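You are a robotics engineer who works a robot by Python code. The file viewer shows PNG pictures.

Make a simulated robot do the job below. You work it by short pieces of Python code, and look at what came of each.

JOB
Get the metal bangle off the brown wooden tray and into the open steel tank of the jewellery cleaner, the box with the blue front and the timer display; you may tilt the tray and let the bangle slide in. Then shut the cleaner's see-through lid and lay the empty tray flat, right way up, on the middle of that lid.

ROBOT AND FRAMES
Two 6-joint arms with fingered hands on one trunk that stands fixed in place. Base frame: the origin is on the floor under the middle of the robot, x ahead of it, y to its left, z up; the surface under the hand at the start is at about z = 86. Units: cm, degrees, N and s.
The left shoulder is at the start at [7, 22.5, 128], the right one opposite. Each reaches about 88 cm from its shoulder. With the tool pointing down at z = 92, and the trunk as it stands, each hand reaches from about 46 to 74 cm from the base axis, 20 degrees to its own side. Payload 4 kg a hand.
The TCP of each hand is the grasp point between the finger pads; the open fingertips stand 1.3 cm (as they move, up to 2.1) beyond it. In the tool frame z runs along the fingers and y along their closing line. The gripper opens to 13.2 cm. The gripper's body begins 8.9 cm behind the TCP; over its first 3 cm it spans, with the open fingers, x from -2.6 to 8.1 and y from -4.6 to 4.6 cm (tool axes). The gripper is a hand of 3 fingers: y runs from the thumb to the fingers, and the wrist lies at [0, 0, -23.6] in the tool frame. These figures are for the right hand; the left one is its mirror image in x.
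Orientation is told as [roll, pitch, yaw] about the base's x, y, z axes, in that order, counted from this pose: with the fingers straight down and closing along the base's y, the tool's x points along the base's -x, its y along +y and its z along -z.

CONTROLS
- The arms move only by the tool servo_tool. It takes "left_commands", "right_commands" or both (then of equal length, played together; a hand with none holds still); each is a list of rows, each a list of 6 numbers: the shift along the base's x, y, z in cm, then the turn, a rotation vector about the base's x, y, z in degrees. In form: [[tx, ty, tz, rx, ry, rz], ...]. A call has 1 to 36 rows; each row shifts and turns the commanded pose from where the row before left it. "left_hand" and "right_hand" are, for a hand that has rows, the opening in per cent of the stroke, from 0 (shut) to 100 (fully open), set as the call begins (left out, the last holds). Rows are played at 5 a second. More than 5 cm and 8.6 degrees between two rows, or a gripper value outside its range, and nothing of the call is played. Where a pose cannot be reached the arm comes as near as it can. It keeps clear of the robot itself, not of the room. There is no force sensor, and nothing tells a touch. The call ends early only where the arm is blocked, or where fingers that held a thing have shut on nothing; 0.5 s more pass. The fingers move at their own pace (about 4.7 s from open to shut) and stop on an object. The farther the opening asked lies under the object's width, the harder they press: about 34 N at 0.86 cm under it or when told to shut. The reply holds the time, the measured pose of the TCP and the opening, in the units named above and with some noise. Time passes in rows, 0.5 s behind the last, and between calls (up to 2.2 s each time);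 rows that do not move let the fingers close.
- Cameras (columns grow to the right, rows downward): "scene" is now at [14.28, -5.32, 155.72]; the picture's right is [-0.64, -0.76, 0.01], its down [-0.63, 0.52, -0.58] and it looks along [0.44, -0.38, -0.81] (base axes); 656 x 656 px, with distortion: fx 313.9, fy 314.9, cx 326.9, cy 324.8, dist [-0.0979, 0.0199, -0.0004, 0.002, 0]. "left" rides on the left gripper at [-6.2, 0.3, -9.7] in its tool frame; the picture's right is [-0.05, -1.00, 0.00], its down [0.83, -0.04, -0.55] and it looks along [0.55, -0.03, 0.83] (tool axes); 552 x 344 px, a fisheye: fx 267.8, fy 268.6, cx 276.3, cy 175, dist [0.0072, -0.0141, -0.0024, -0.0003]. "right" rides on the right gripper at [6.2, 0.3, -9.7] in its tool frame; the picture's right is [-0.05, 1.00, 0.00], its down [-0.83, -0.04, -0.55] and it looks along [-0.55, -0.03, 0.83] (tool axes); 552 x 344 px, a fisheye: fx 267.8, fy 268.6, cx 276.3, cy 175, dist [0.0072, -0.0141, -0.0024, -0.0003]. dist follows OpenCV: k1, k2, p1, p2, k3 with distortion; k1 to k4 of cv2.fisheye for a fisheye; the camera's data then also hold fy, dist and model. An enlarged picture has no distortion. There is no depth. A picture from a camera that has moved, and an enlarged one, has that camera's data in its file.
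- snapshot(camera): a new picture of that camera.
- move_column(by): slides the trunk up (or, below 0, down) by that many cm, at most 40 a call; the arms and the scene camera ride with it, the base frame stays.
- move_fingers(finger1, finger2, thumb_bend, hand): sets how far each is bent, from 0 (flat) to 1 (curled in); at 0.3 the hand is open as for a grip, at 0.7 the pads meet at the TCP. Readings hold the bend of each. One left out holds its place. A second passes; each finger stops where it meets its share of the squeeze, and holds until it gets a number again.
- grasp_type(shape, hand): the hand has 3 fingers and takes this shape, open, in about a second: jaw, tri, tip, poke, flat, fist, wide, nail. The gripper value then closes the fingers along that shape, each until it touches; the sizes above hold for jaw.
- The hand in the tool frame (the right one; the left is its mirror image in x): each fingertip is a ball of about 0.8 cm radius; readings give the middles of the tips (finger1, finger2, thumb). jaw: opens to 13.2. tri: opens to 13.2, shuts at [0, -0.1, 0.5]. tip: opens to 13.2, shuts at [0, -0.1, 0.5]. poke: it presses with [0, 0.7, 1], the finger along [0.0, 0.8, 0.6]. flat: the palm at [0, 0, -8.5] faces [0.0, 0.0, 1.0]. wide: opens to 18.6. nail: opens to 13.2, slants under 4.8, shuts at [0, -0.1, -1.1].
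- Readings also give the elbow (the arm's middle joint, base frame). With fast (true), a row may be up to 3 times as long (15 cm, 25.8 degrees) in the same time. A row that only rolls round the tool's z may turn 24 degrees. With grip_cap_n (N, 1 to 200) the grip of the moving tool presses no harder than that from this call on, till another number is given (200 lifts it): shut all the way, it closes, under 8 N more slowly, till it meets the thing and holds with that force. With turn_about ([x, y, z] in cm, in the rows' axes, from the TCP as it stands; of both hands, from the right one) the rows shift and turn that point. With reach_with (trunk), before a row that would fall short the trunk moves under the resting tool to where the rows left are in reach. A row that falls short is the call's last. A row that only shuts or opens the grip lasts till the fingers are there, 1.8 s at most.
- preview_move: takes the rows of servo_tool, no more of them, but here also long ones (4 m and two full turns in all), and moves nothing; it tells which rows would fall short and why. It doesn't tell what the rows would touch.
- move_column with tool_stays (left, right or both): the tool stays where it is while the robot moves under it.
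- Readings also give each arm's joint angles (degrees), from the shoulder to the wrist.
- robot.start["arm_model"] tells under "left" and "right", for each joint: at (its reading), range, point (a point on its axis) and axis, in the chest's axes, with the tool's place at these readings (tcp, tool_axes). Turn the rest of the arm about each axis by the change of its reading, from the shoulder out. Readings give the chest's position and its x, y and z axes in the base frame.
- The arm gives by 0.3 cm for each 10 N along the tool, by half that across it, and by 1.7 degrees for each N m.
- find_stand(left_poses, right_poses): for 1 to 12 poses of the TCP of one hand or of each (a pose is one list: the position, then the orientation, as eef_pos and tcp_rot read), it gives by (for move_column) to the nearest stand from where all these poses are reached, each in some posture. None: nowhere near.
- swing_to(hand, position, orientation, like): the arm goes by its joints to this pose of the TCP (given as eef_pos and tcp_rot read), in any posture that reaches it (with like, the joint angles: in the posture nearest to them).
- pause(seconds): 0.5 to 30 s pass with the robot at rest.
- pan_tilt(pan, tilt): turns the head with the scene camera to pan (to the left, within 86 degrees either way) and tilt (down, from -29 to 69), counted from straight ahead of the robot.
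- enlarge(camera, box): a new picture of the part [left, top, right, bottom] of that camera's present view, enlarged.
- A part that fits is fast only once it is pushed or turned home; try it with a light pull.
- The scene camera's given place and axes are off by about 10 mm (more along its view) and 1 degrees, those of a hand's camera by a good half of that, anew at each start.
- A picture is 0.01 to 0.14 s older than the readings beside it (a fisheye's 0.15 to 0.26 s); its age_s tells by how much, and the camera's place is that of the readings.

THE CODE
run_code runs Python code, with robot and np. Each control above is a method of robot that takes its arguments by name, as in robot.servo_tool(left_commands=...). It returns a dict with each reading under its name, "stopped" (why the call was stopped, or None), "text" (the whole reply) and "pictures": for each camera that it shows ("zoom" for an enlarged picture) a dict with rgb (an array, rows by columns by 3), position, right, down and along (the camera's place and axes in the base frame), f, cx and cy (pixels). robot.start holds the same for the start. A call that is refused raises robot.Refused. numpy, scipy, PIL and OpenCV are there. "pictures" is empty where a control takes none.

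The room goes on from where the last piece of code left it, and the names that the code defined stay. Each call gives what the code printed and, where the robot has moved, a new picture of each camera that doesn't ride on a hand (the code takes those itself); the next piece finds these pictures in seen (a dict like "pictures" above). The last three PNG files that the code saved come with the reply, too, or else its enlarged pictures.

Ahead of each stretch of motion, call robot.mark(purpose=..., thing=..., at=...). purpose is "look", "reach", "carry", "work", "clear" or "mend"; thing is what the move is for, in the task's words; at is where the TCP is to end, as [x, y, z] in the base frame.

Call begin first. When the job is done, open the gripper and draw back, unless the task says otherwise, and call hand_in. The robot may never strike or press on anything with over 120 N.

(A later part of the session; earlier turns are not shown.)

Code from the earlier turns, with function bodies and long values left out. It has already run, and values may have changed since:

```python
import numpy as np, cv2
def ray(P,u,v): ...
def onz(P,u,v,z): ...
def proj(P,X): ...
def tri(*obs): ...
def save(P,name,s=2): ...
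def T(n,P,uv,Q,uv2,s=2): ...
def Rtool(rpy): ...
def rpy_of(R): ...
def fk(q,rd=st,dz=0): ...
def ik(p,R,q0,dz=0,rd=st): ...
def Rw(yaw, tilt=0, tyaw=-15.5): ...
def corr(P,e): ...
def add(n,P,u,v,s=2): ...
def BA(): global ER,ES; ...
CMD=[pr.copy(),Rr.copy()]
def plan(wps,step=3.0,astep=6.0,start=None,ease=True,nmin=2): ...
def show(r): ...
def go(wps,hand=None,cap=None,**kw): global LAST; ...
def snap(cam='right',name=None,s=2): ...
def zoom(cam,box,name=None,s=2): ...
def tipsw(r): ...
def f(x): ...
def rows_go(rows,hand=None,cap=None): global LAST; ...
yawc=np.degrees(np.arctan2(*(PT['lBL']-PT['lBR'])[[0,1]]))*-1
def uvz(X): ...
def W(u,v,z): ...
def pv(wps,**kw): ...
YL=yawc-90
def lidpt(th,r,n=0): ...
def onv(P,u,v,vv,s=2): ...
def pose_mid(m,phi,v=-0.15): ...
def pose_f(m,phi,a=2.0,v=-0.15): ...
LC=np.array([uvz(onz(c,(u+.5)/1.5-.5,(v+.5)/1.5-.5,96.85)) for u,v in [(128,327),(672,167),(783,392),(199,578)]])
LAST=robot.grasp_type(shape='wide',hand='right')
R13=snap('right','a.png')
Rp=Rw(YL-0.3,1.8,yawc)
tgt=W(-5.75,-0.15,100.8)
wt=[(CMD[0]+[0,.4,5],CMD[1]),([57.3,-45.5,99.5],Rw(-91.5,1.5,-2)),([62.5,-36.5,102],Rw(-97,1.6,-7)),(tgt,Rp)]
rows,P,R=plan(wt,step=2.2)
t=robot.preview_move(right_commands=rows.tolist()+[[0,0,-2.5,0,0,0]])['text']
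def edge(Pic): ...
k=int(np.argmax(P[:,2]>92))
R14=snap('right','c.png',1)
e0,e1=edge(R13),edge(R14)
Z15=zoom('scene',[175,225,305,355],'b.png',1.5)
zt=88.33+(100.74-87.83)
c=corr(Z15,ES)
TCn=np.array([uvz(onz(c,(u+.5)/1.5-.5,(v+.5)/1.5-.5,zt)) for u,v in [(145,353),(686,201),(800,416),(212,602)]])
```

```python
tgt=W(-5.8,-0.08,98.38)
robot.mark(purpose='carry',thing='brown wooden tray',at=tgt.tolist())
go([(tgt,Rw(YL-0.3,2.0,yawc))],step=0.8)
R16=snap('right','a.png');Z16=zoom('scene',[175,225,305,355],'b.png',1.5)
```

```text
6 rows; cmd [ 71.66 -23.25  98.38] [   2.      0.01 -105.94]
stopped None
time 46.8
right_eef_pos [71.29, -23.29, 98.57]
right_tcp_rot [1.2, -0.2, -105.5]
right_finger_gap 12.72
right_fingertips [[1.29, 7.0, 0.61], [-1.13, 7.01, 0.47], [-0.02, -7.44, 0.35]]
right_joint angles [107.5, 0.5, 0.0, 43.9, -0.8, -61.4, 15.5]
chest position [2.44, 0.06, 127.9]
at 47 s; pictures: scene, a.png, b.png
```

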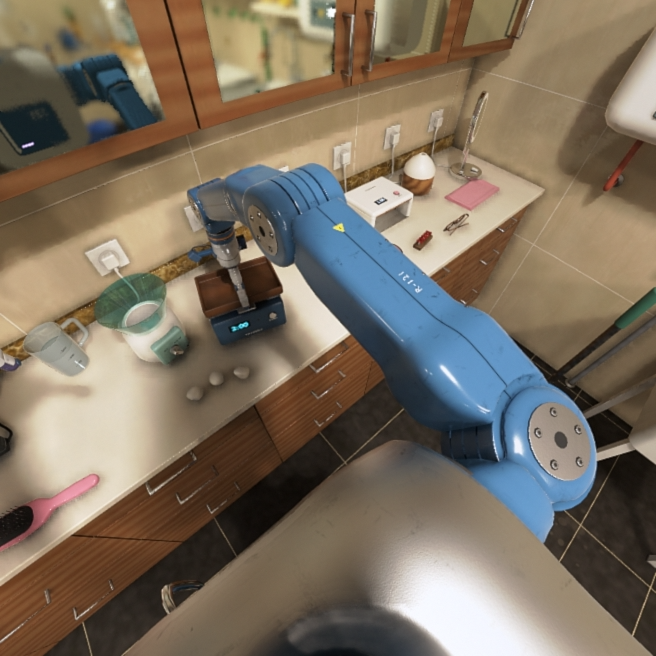

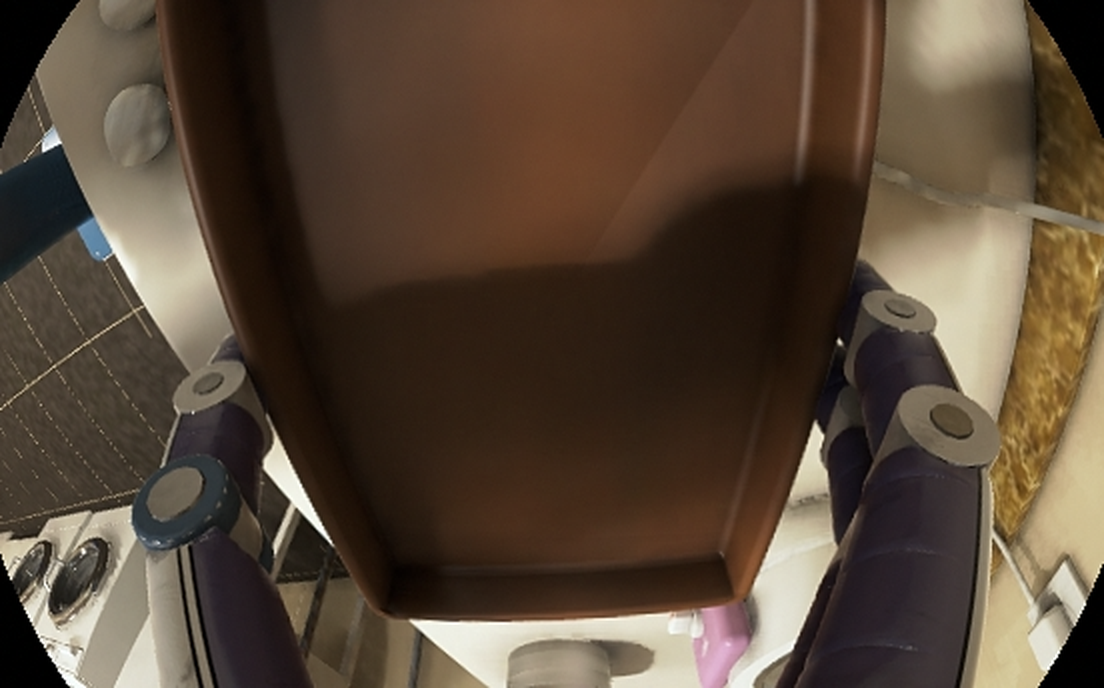

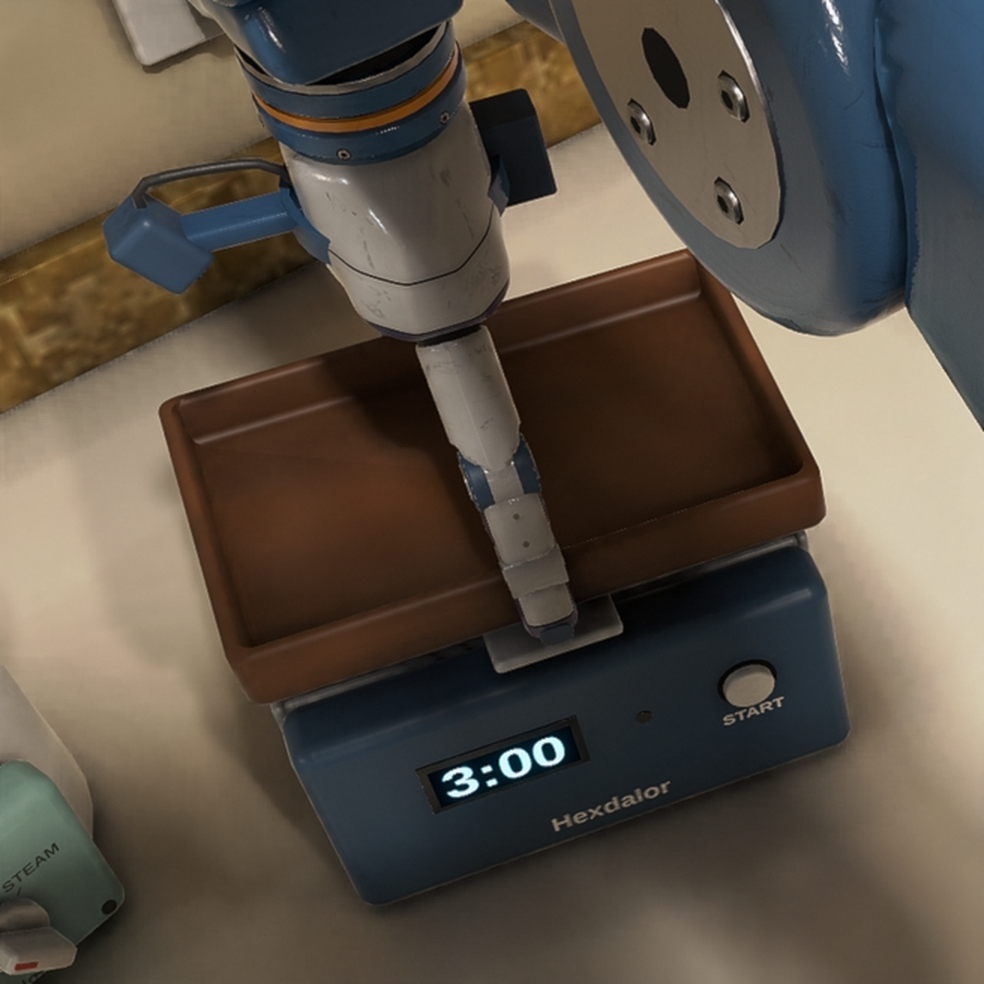

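```python
robot.mark(purpose='clear',thing='brown wooden tray',at=[58,-31,114])
rows_go([[0]*6],hand=86)
assert LAST['right_finger_gap']>15
go([(CMD[0]+[0,0,4],Rw(YL,3,yawc)),(CMD[0]+[-3,-1,9.5],Rw(YL,5,yawc)),([58,-31,114],Rw(YL+3,5,yawc))],step=2.4)
R17=snap('right','a.png');Z17=zoom('scene',[175,225,305,355],'b.png',1.5);Z18=zoom('scene',[150,150,450,450],'c.png',1)
```

```text
cmd [ 71.66 -23.25  98.38] [   2.      0.01 -105.94]
stopped None
time 48.8
right_eef_pos [71.59, -23.22, 98.3]
right_tcp_rot [1.1, -0.2, -105.5]
right_finger_gap 15.9
right_fingertips [[1.15, 8.78, -0.36], [-1.21, 8.81, -0.4], [0.03, -8.9, -0.45]]
right_joint angles [106.5, 0.5, 0.0, 41.8, -0.8, -62.6, 15.4]
chest position [2.54, 0.03, 127.89]
13 rows; cmd [ 58. -31. 114.] [   4.99   -0.26 -102.65]
stopped None
time 51.8
right_eef_pos [57.99, -30.82, 113.78]
right_tcp_rot [4.8, -0.1, -102.4]
right_finger_gap 15.89
right_fingertips [[1.15, 8.78, -0.36], [-1.21, 8.81, -0.4], [0.03, -8.9, -0.45]]
right_joint angles [149.9, 13.6, 0.0, 93.6, -15.8, -50.6, 14.5]
chest position [2.49, 0.02, 127.89]
at 52 s; pictures: scene, a.png, b.png, c.png
```

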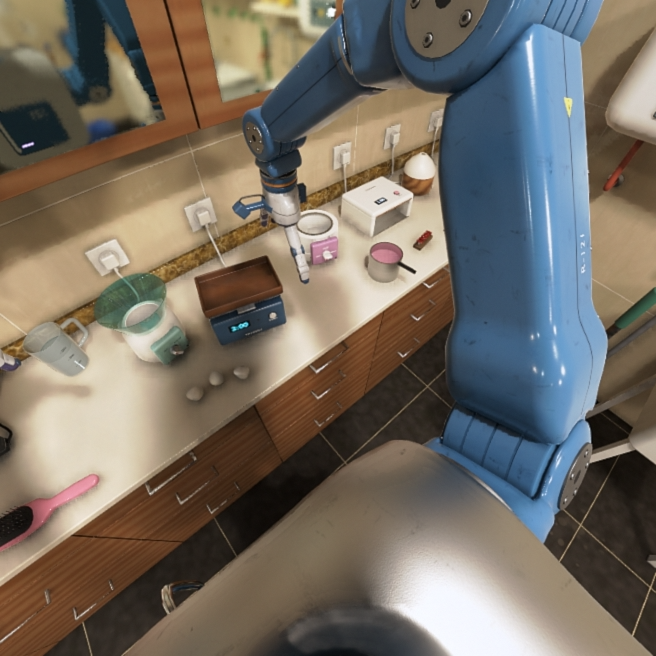

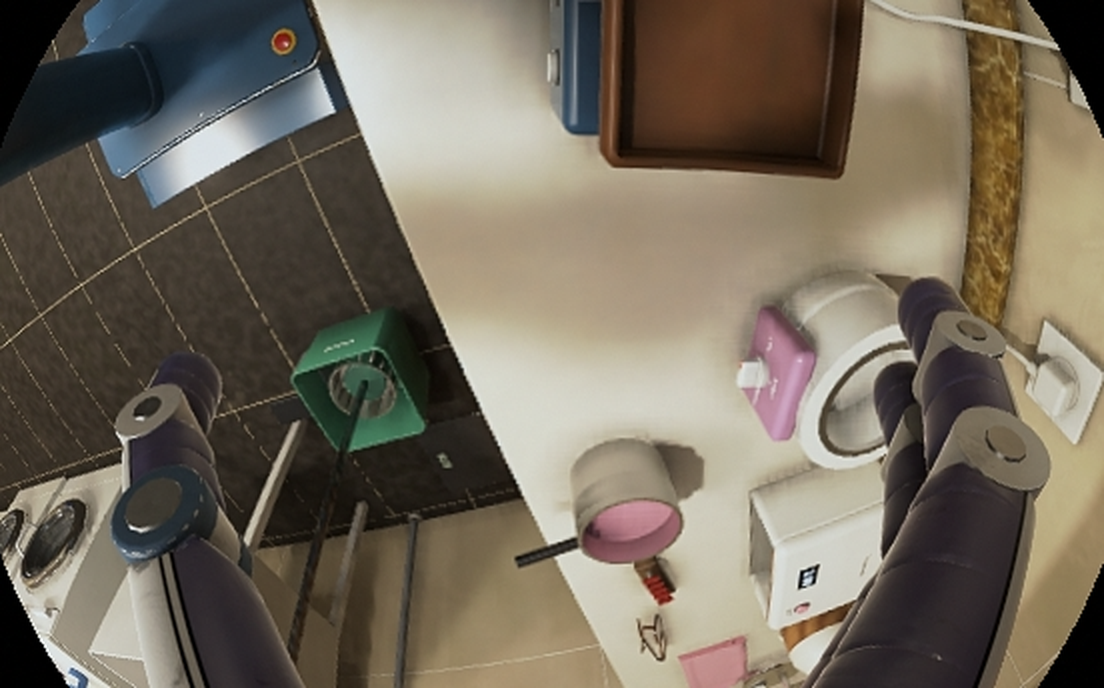

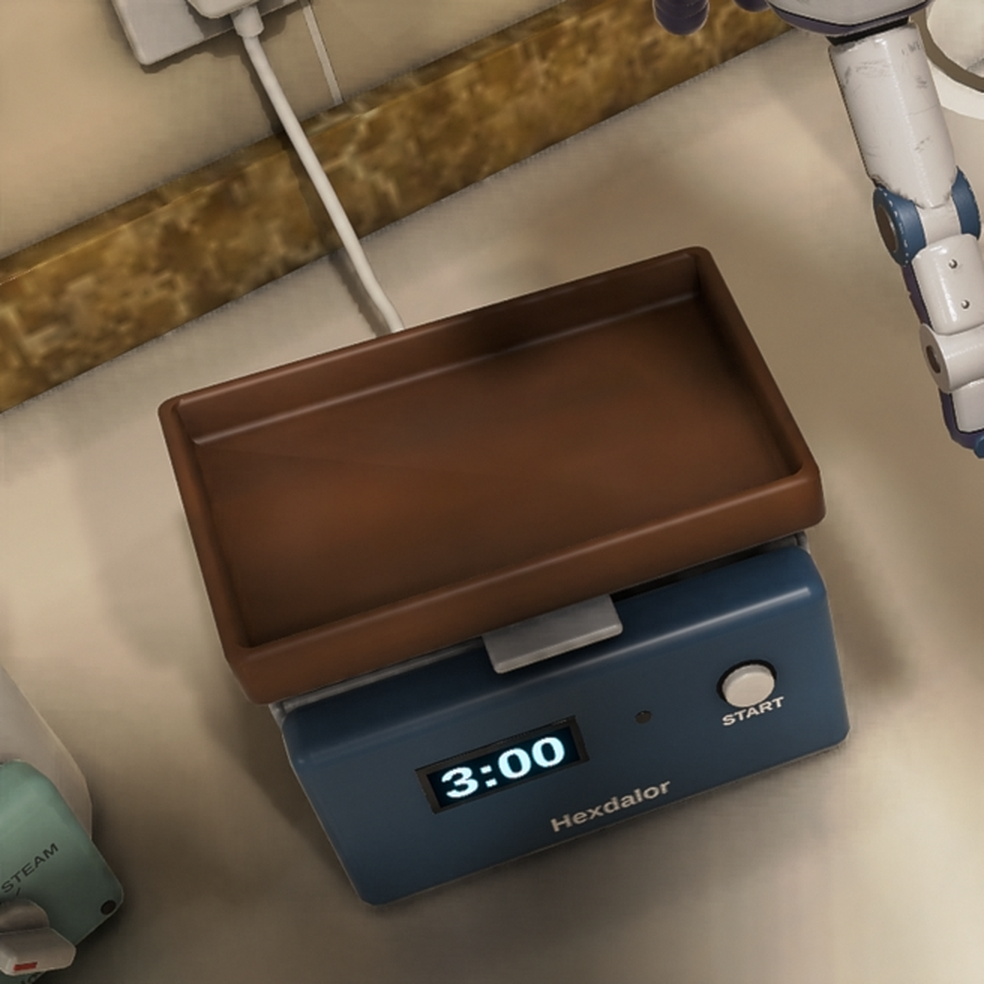

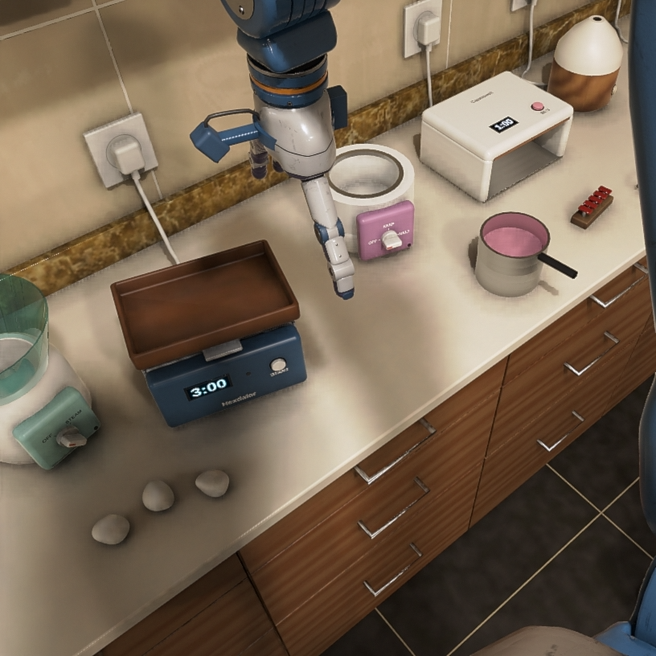

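```python
c=corr(Z17,ES)
TCn=np.array([uvz(onz(c,(u+.5)/1.5-.5,(v+.5)/1.5-.5,99.0)) for u,v in [(169,403),(700,251),(809,466),(240,652)]]);print(TCn,TCn.mean(0),'lid',LC.mean(0))
for a_,b_ in [((700,251),(838,173)),((809,466),(615,162))]:
    X,e=tri((c,a_[0]/1.5,a_[1]/1.5),(corr(R17,ER),b_[0]/2,b_[1]/2));print(uvz(X),e)
```

```text
[[  0.07   9.32  99.  ]
 [ -0.09  -9.97  99.  ]
 [-11.99 -10.01  99.  ]
 [-12.14   9.31  99.  ]] [-6.04 -0.34 99.  ] lid [-6.23 -0.14 96.85]
[-0.88 -9.92 99.7 ] [0.0890785189747373, 0.08907851897474983]
[-12.71  -9.99  99.79] [0.13529318045579328, 0.1352931804557913]
at 52 s; pictures: none, as the robot has not moved
```

Request:
hand_in()

```text
Handed in.
```

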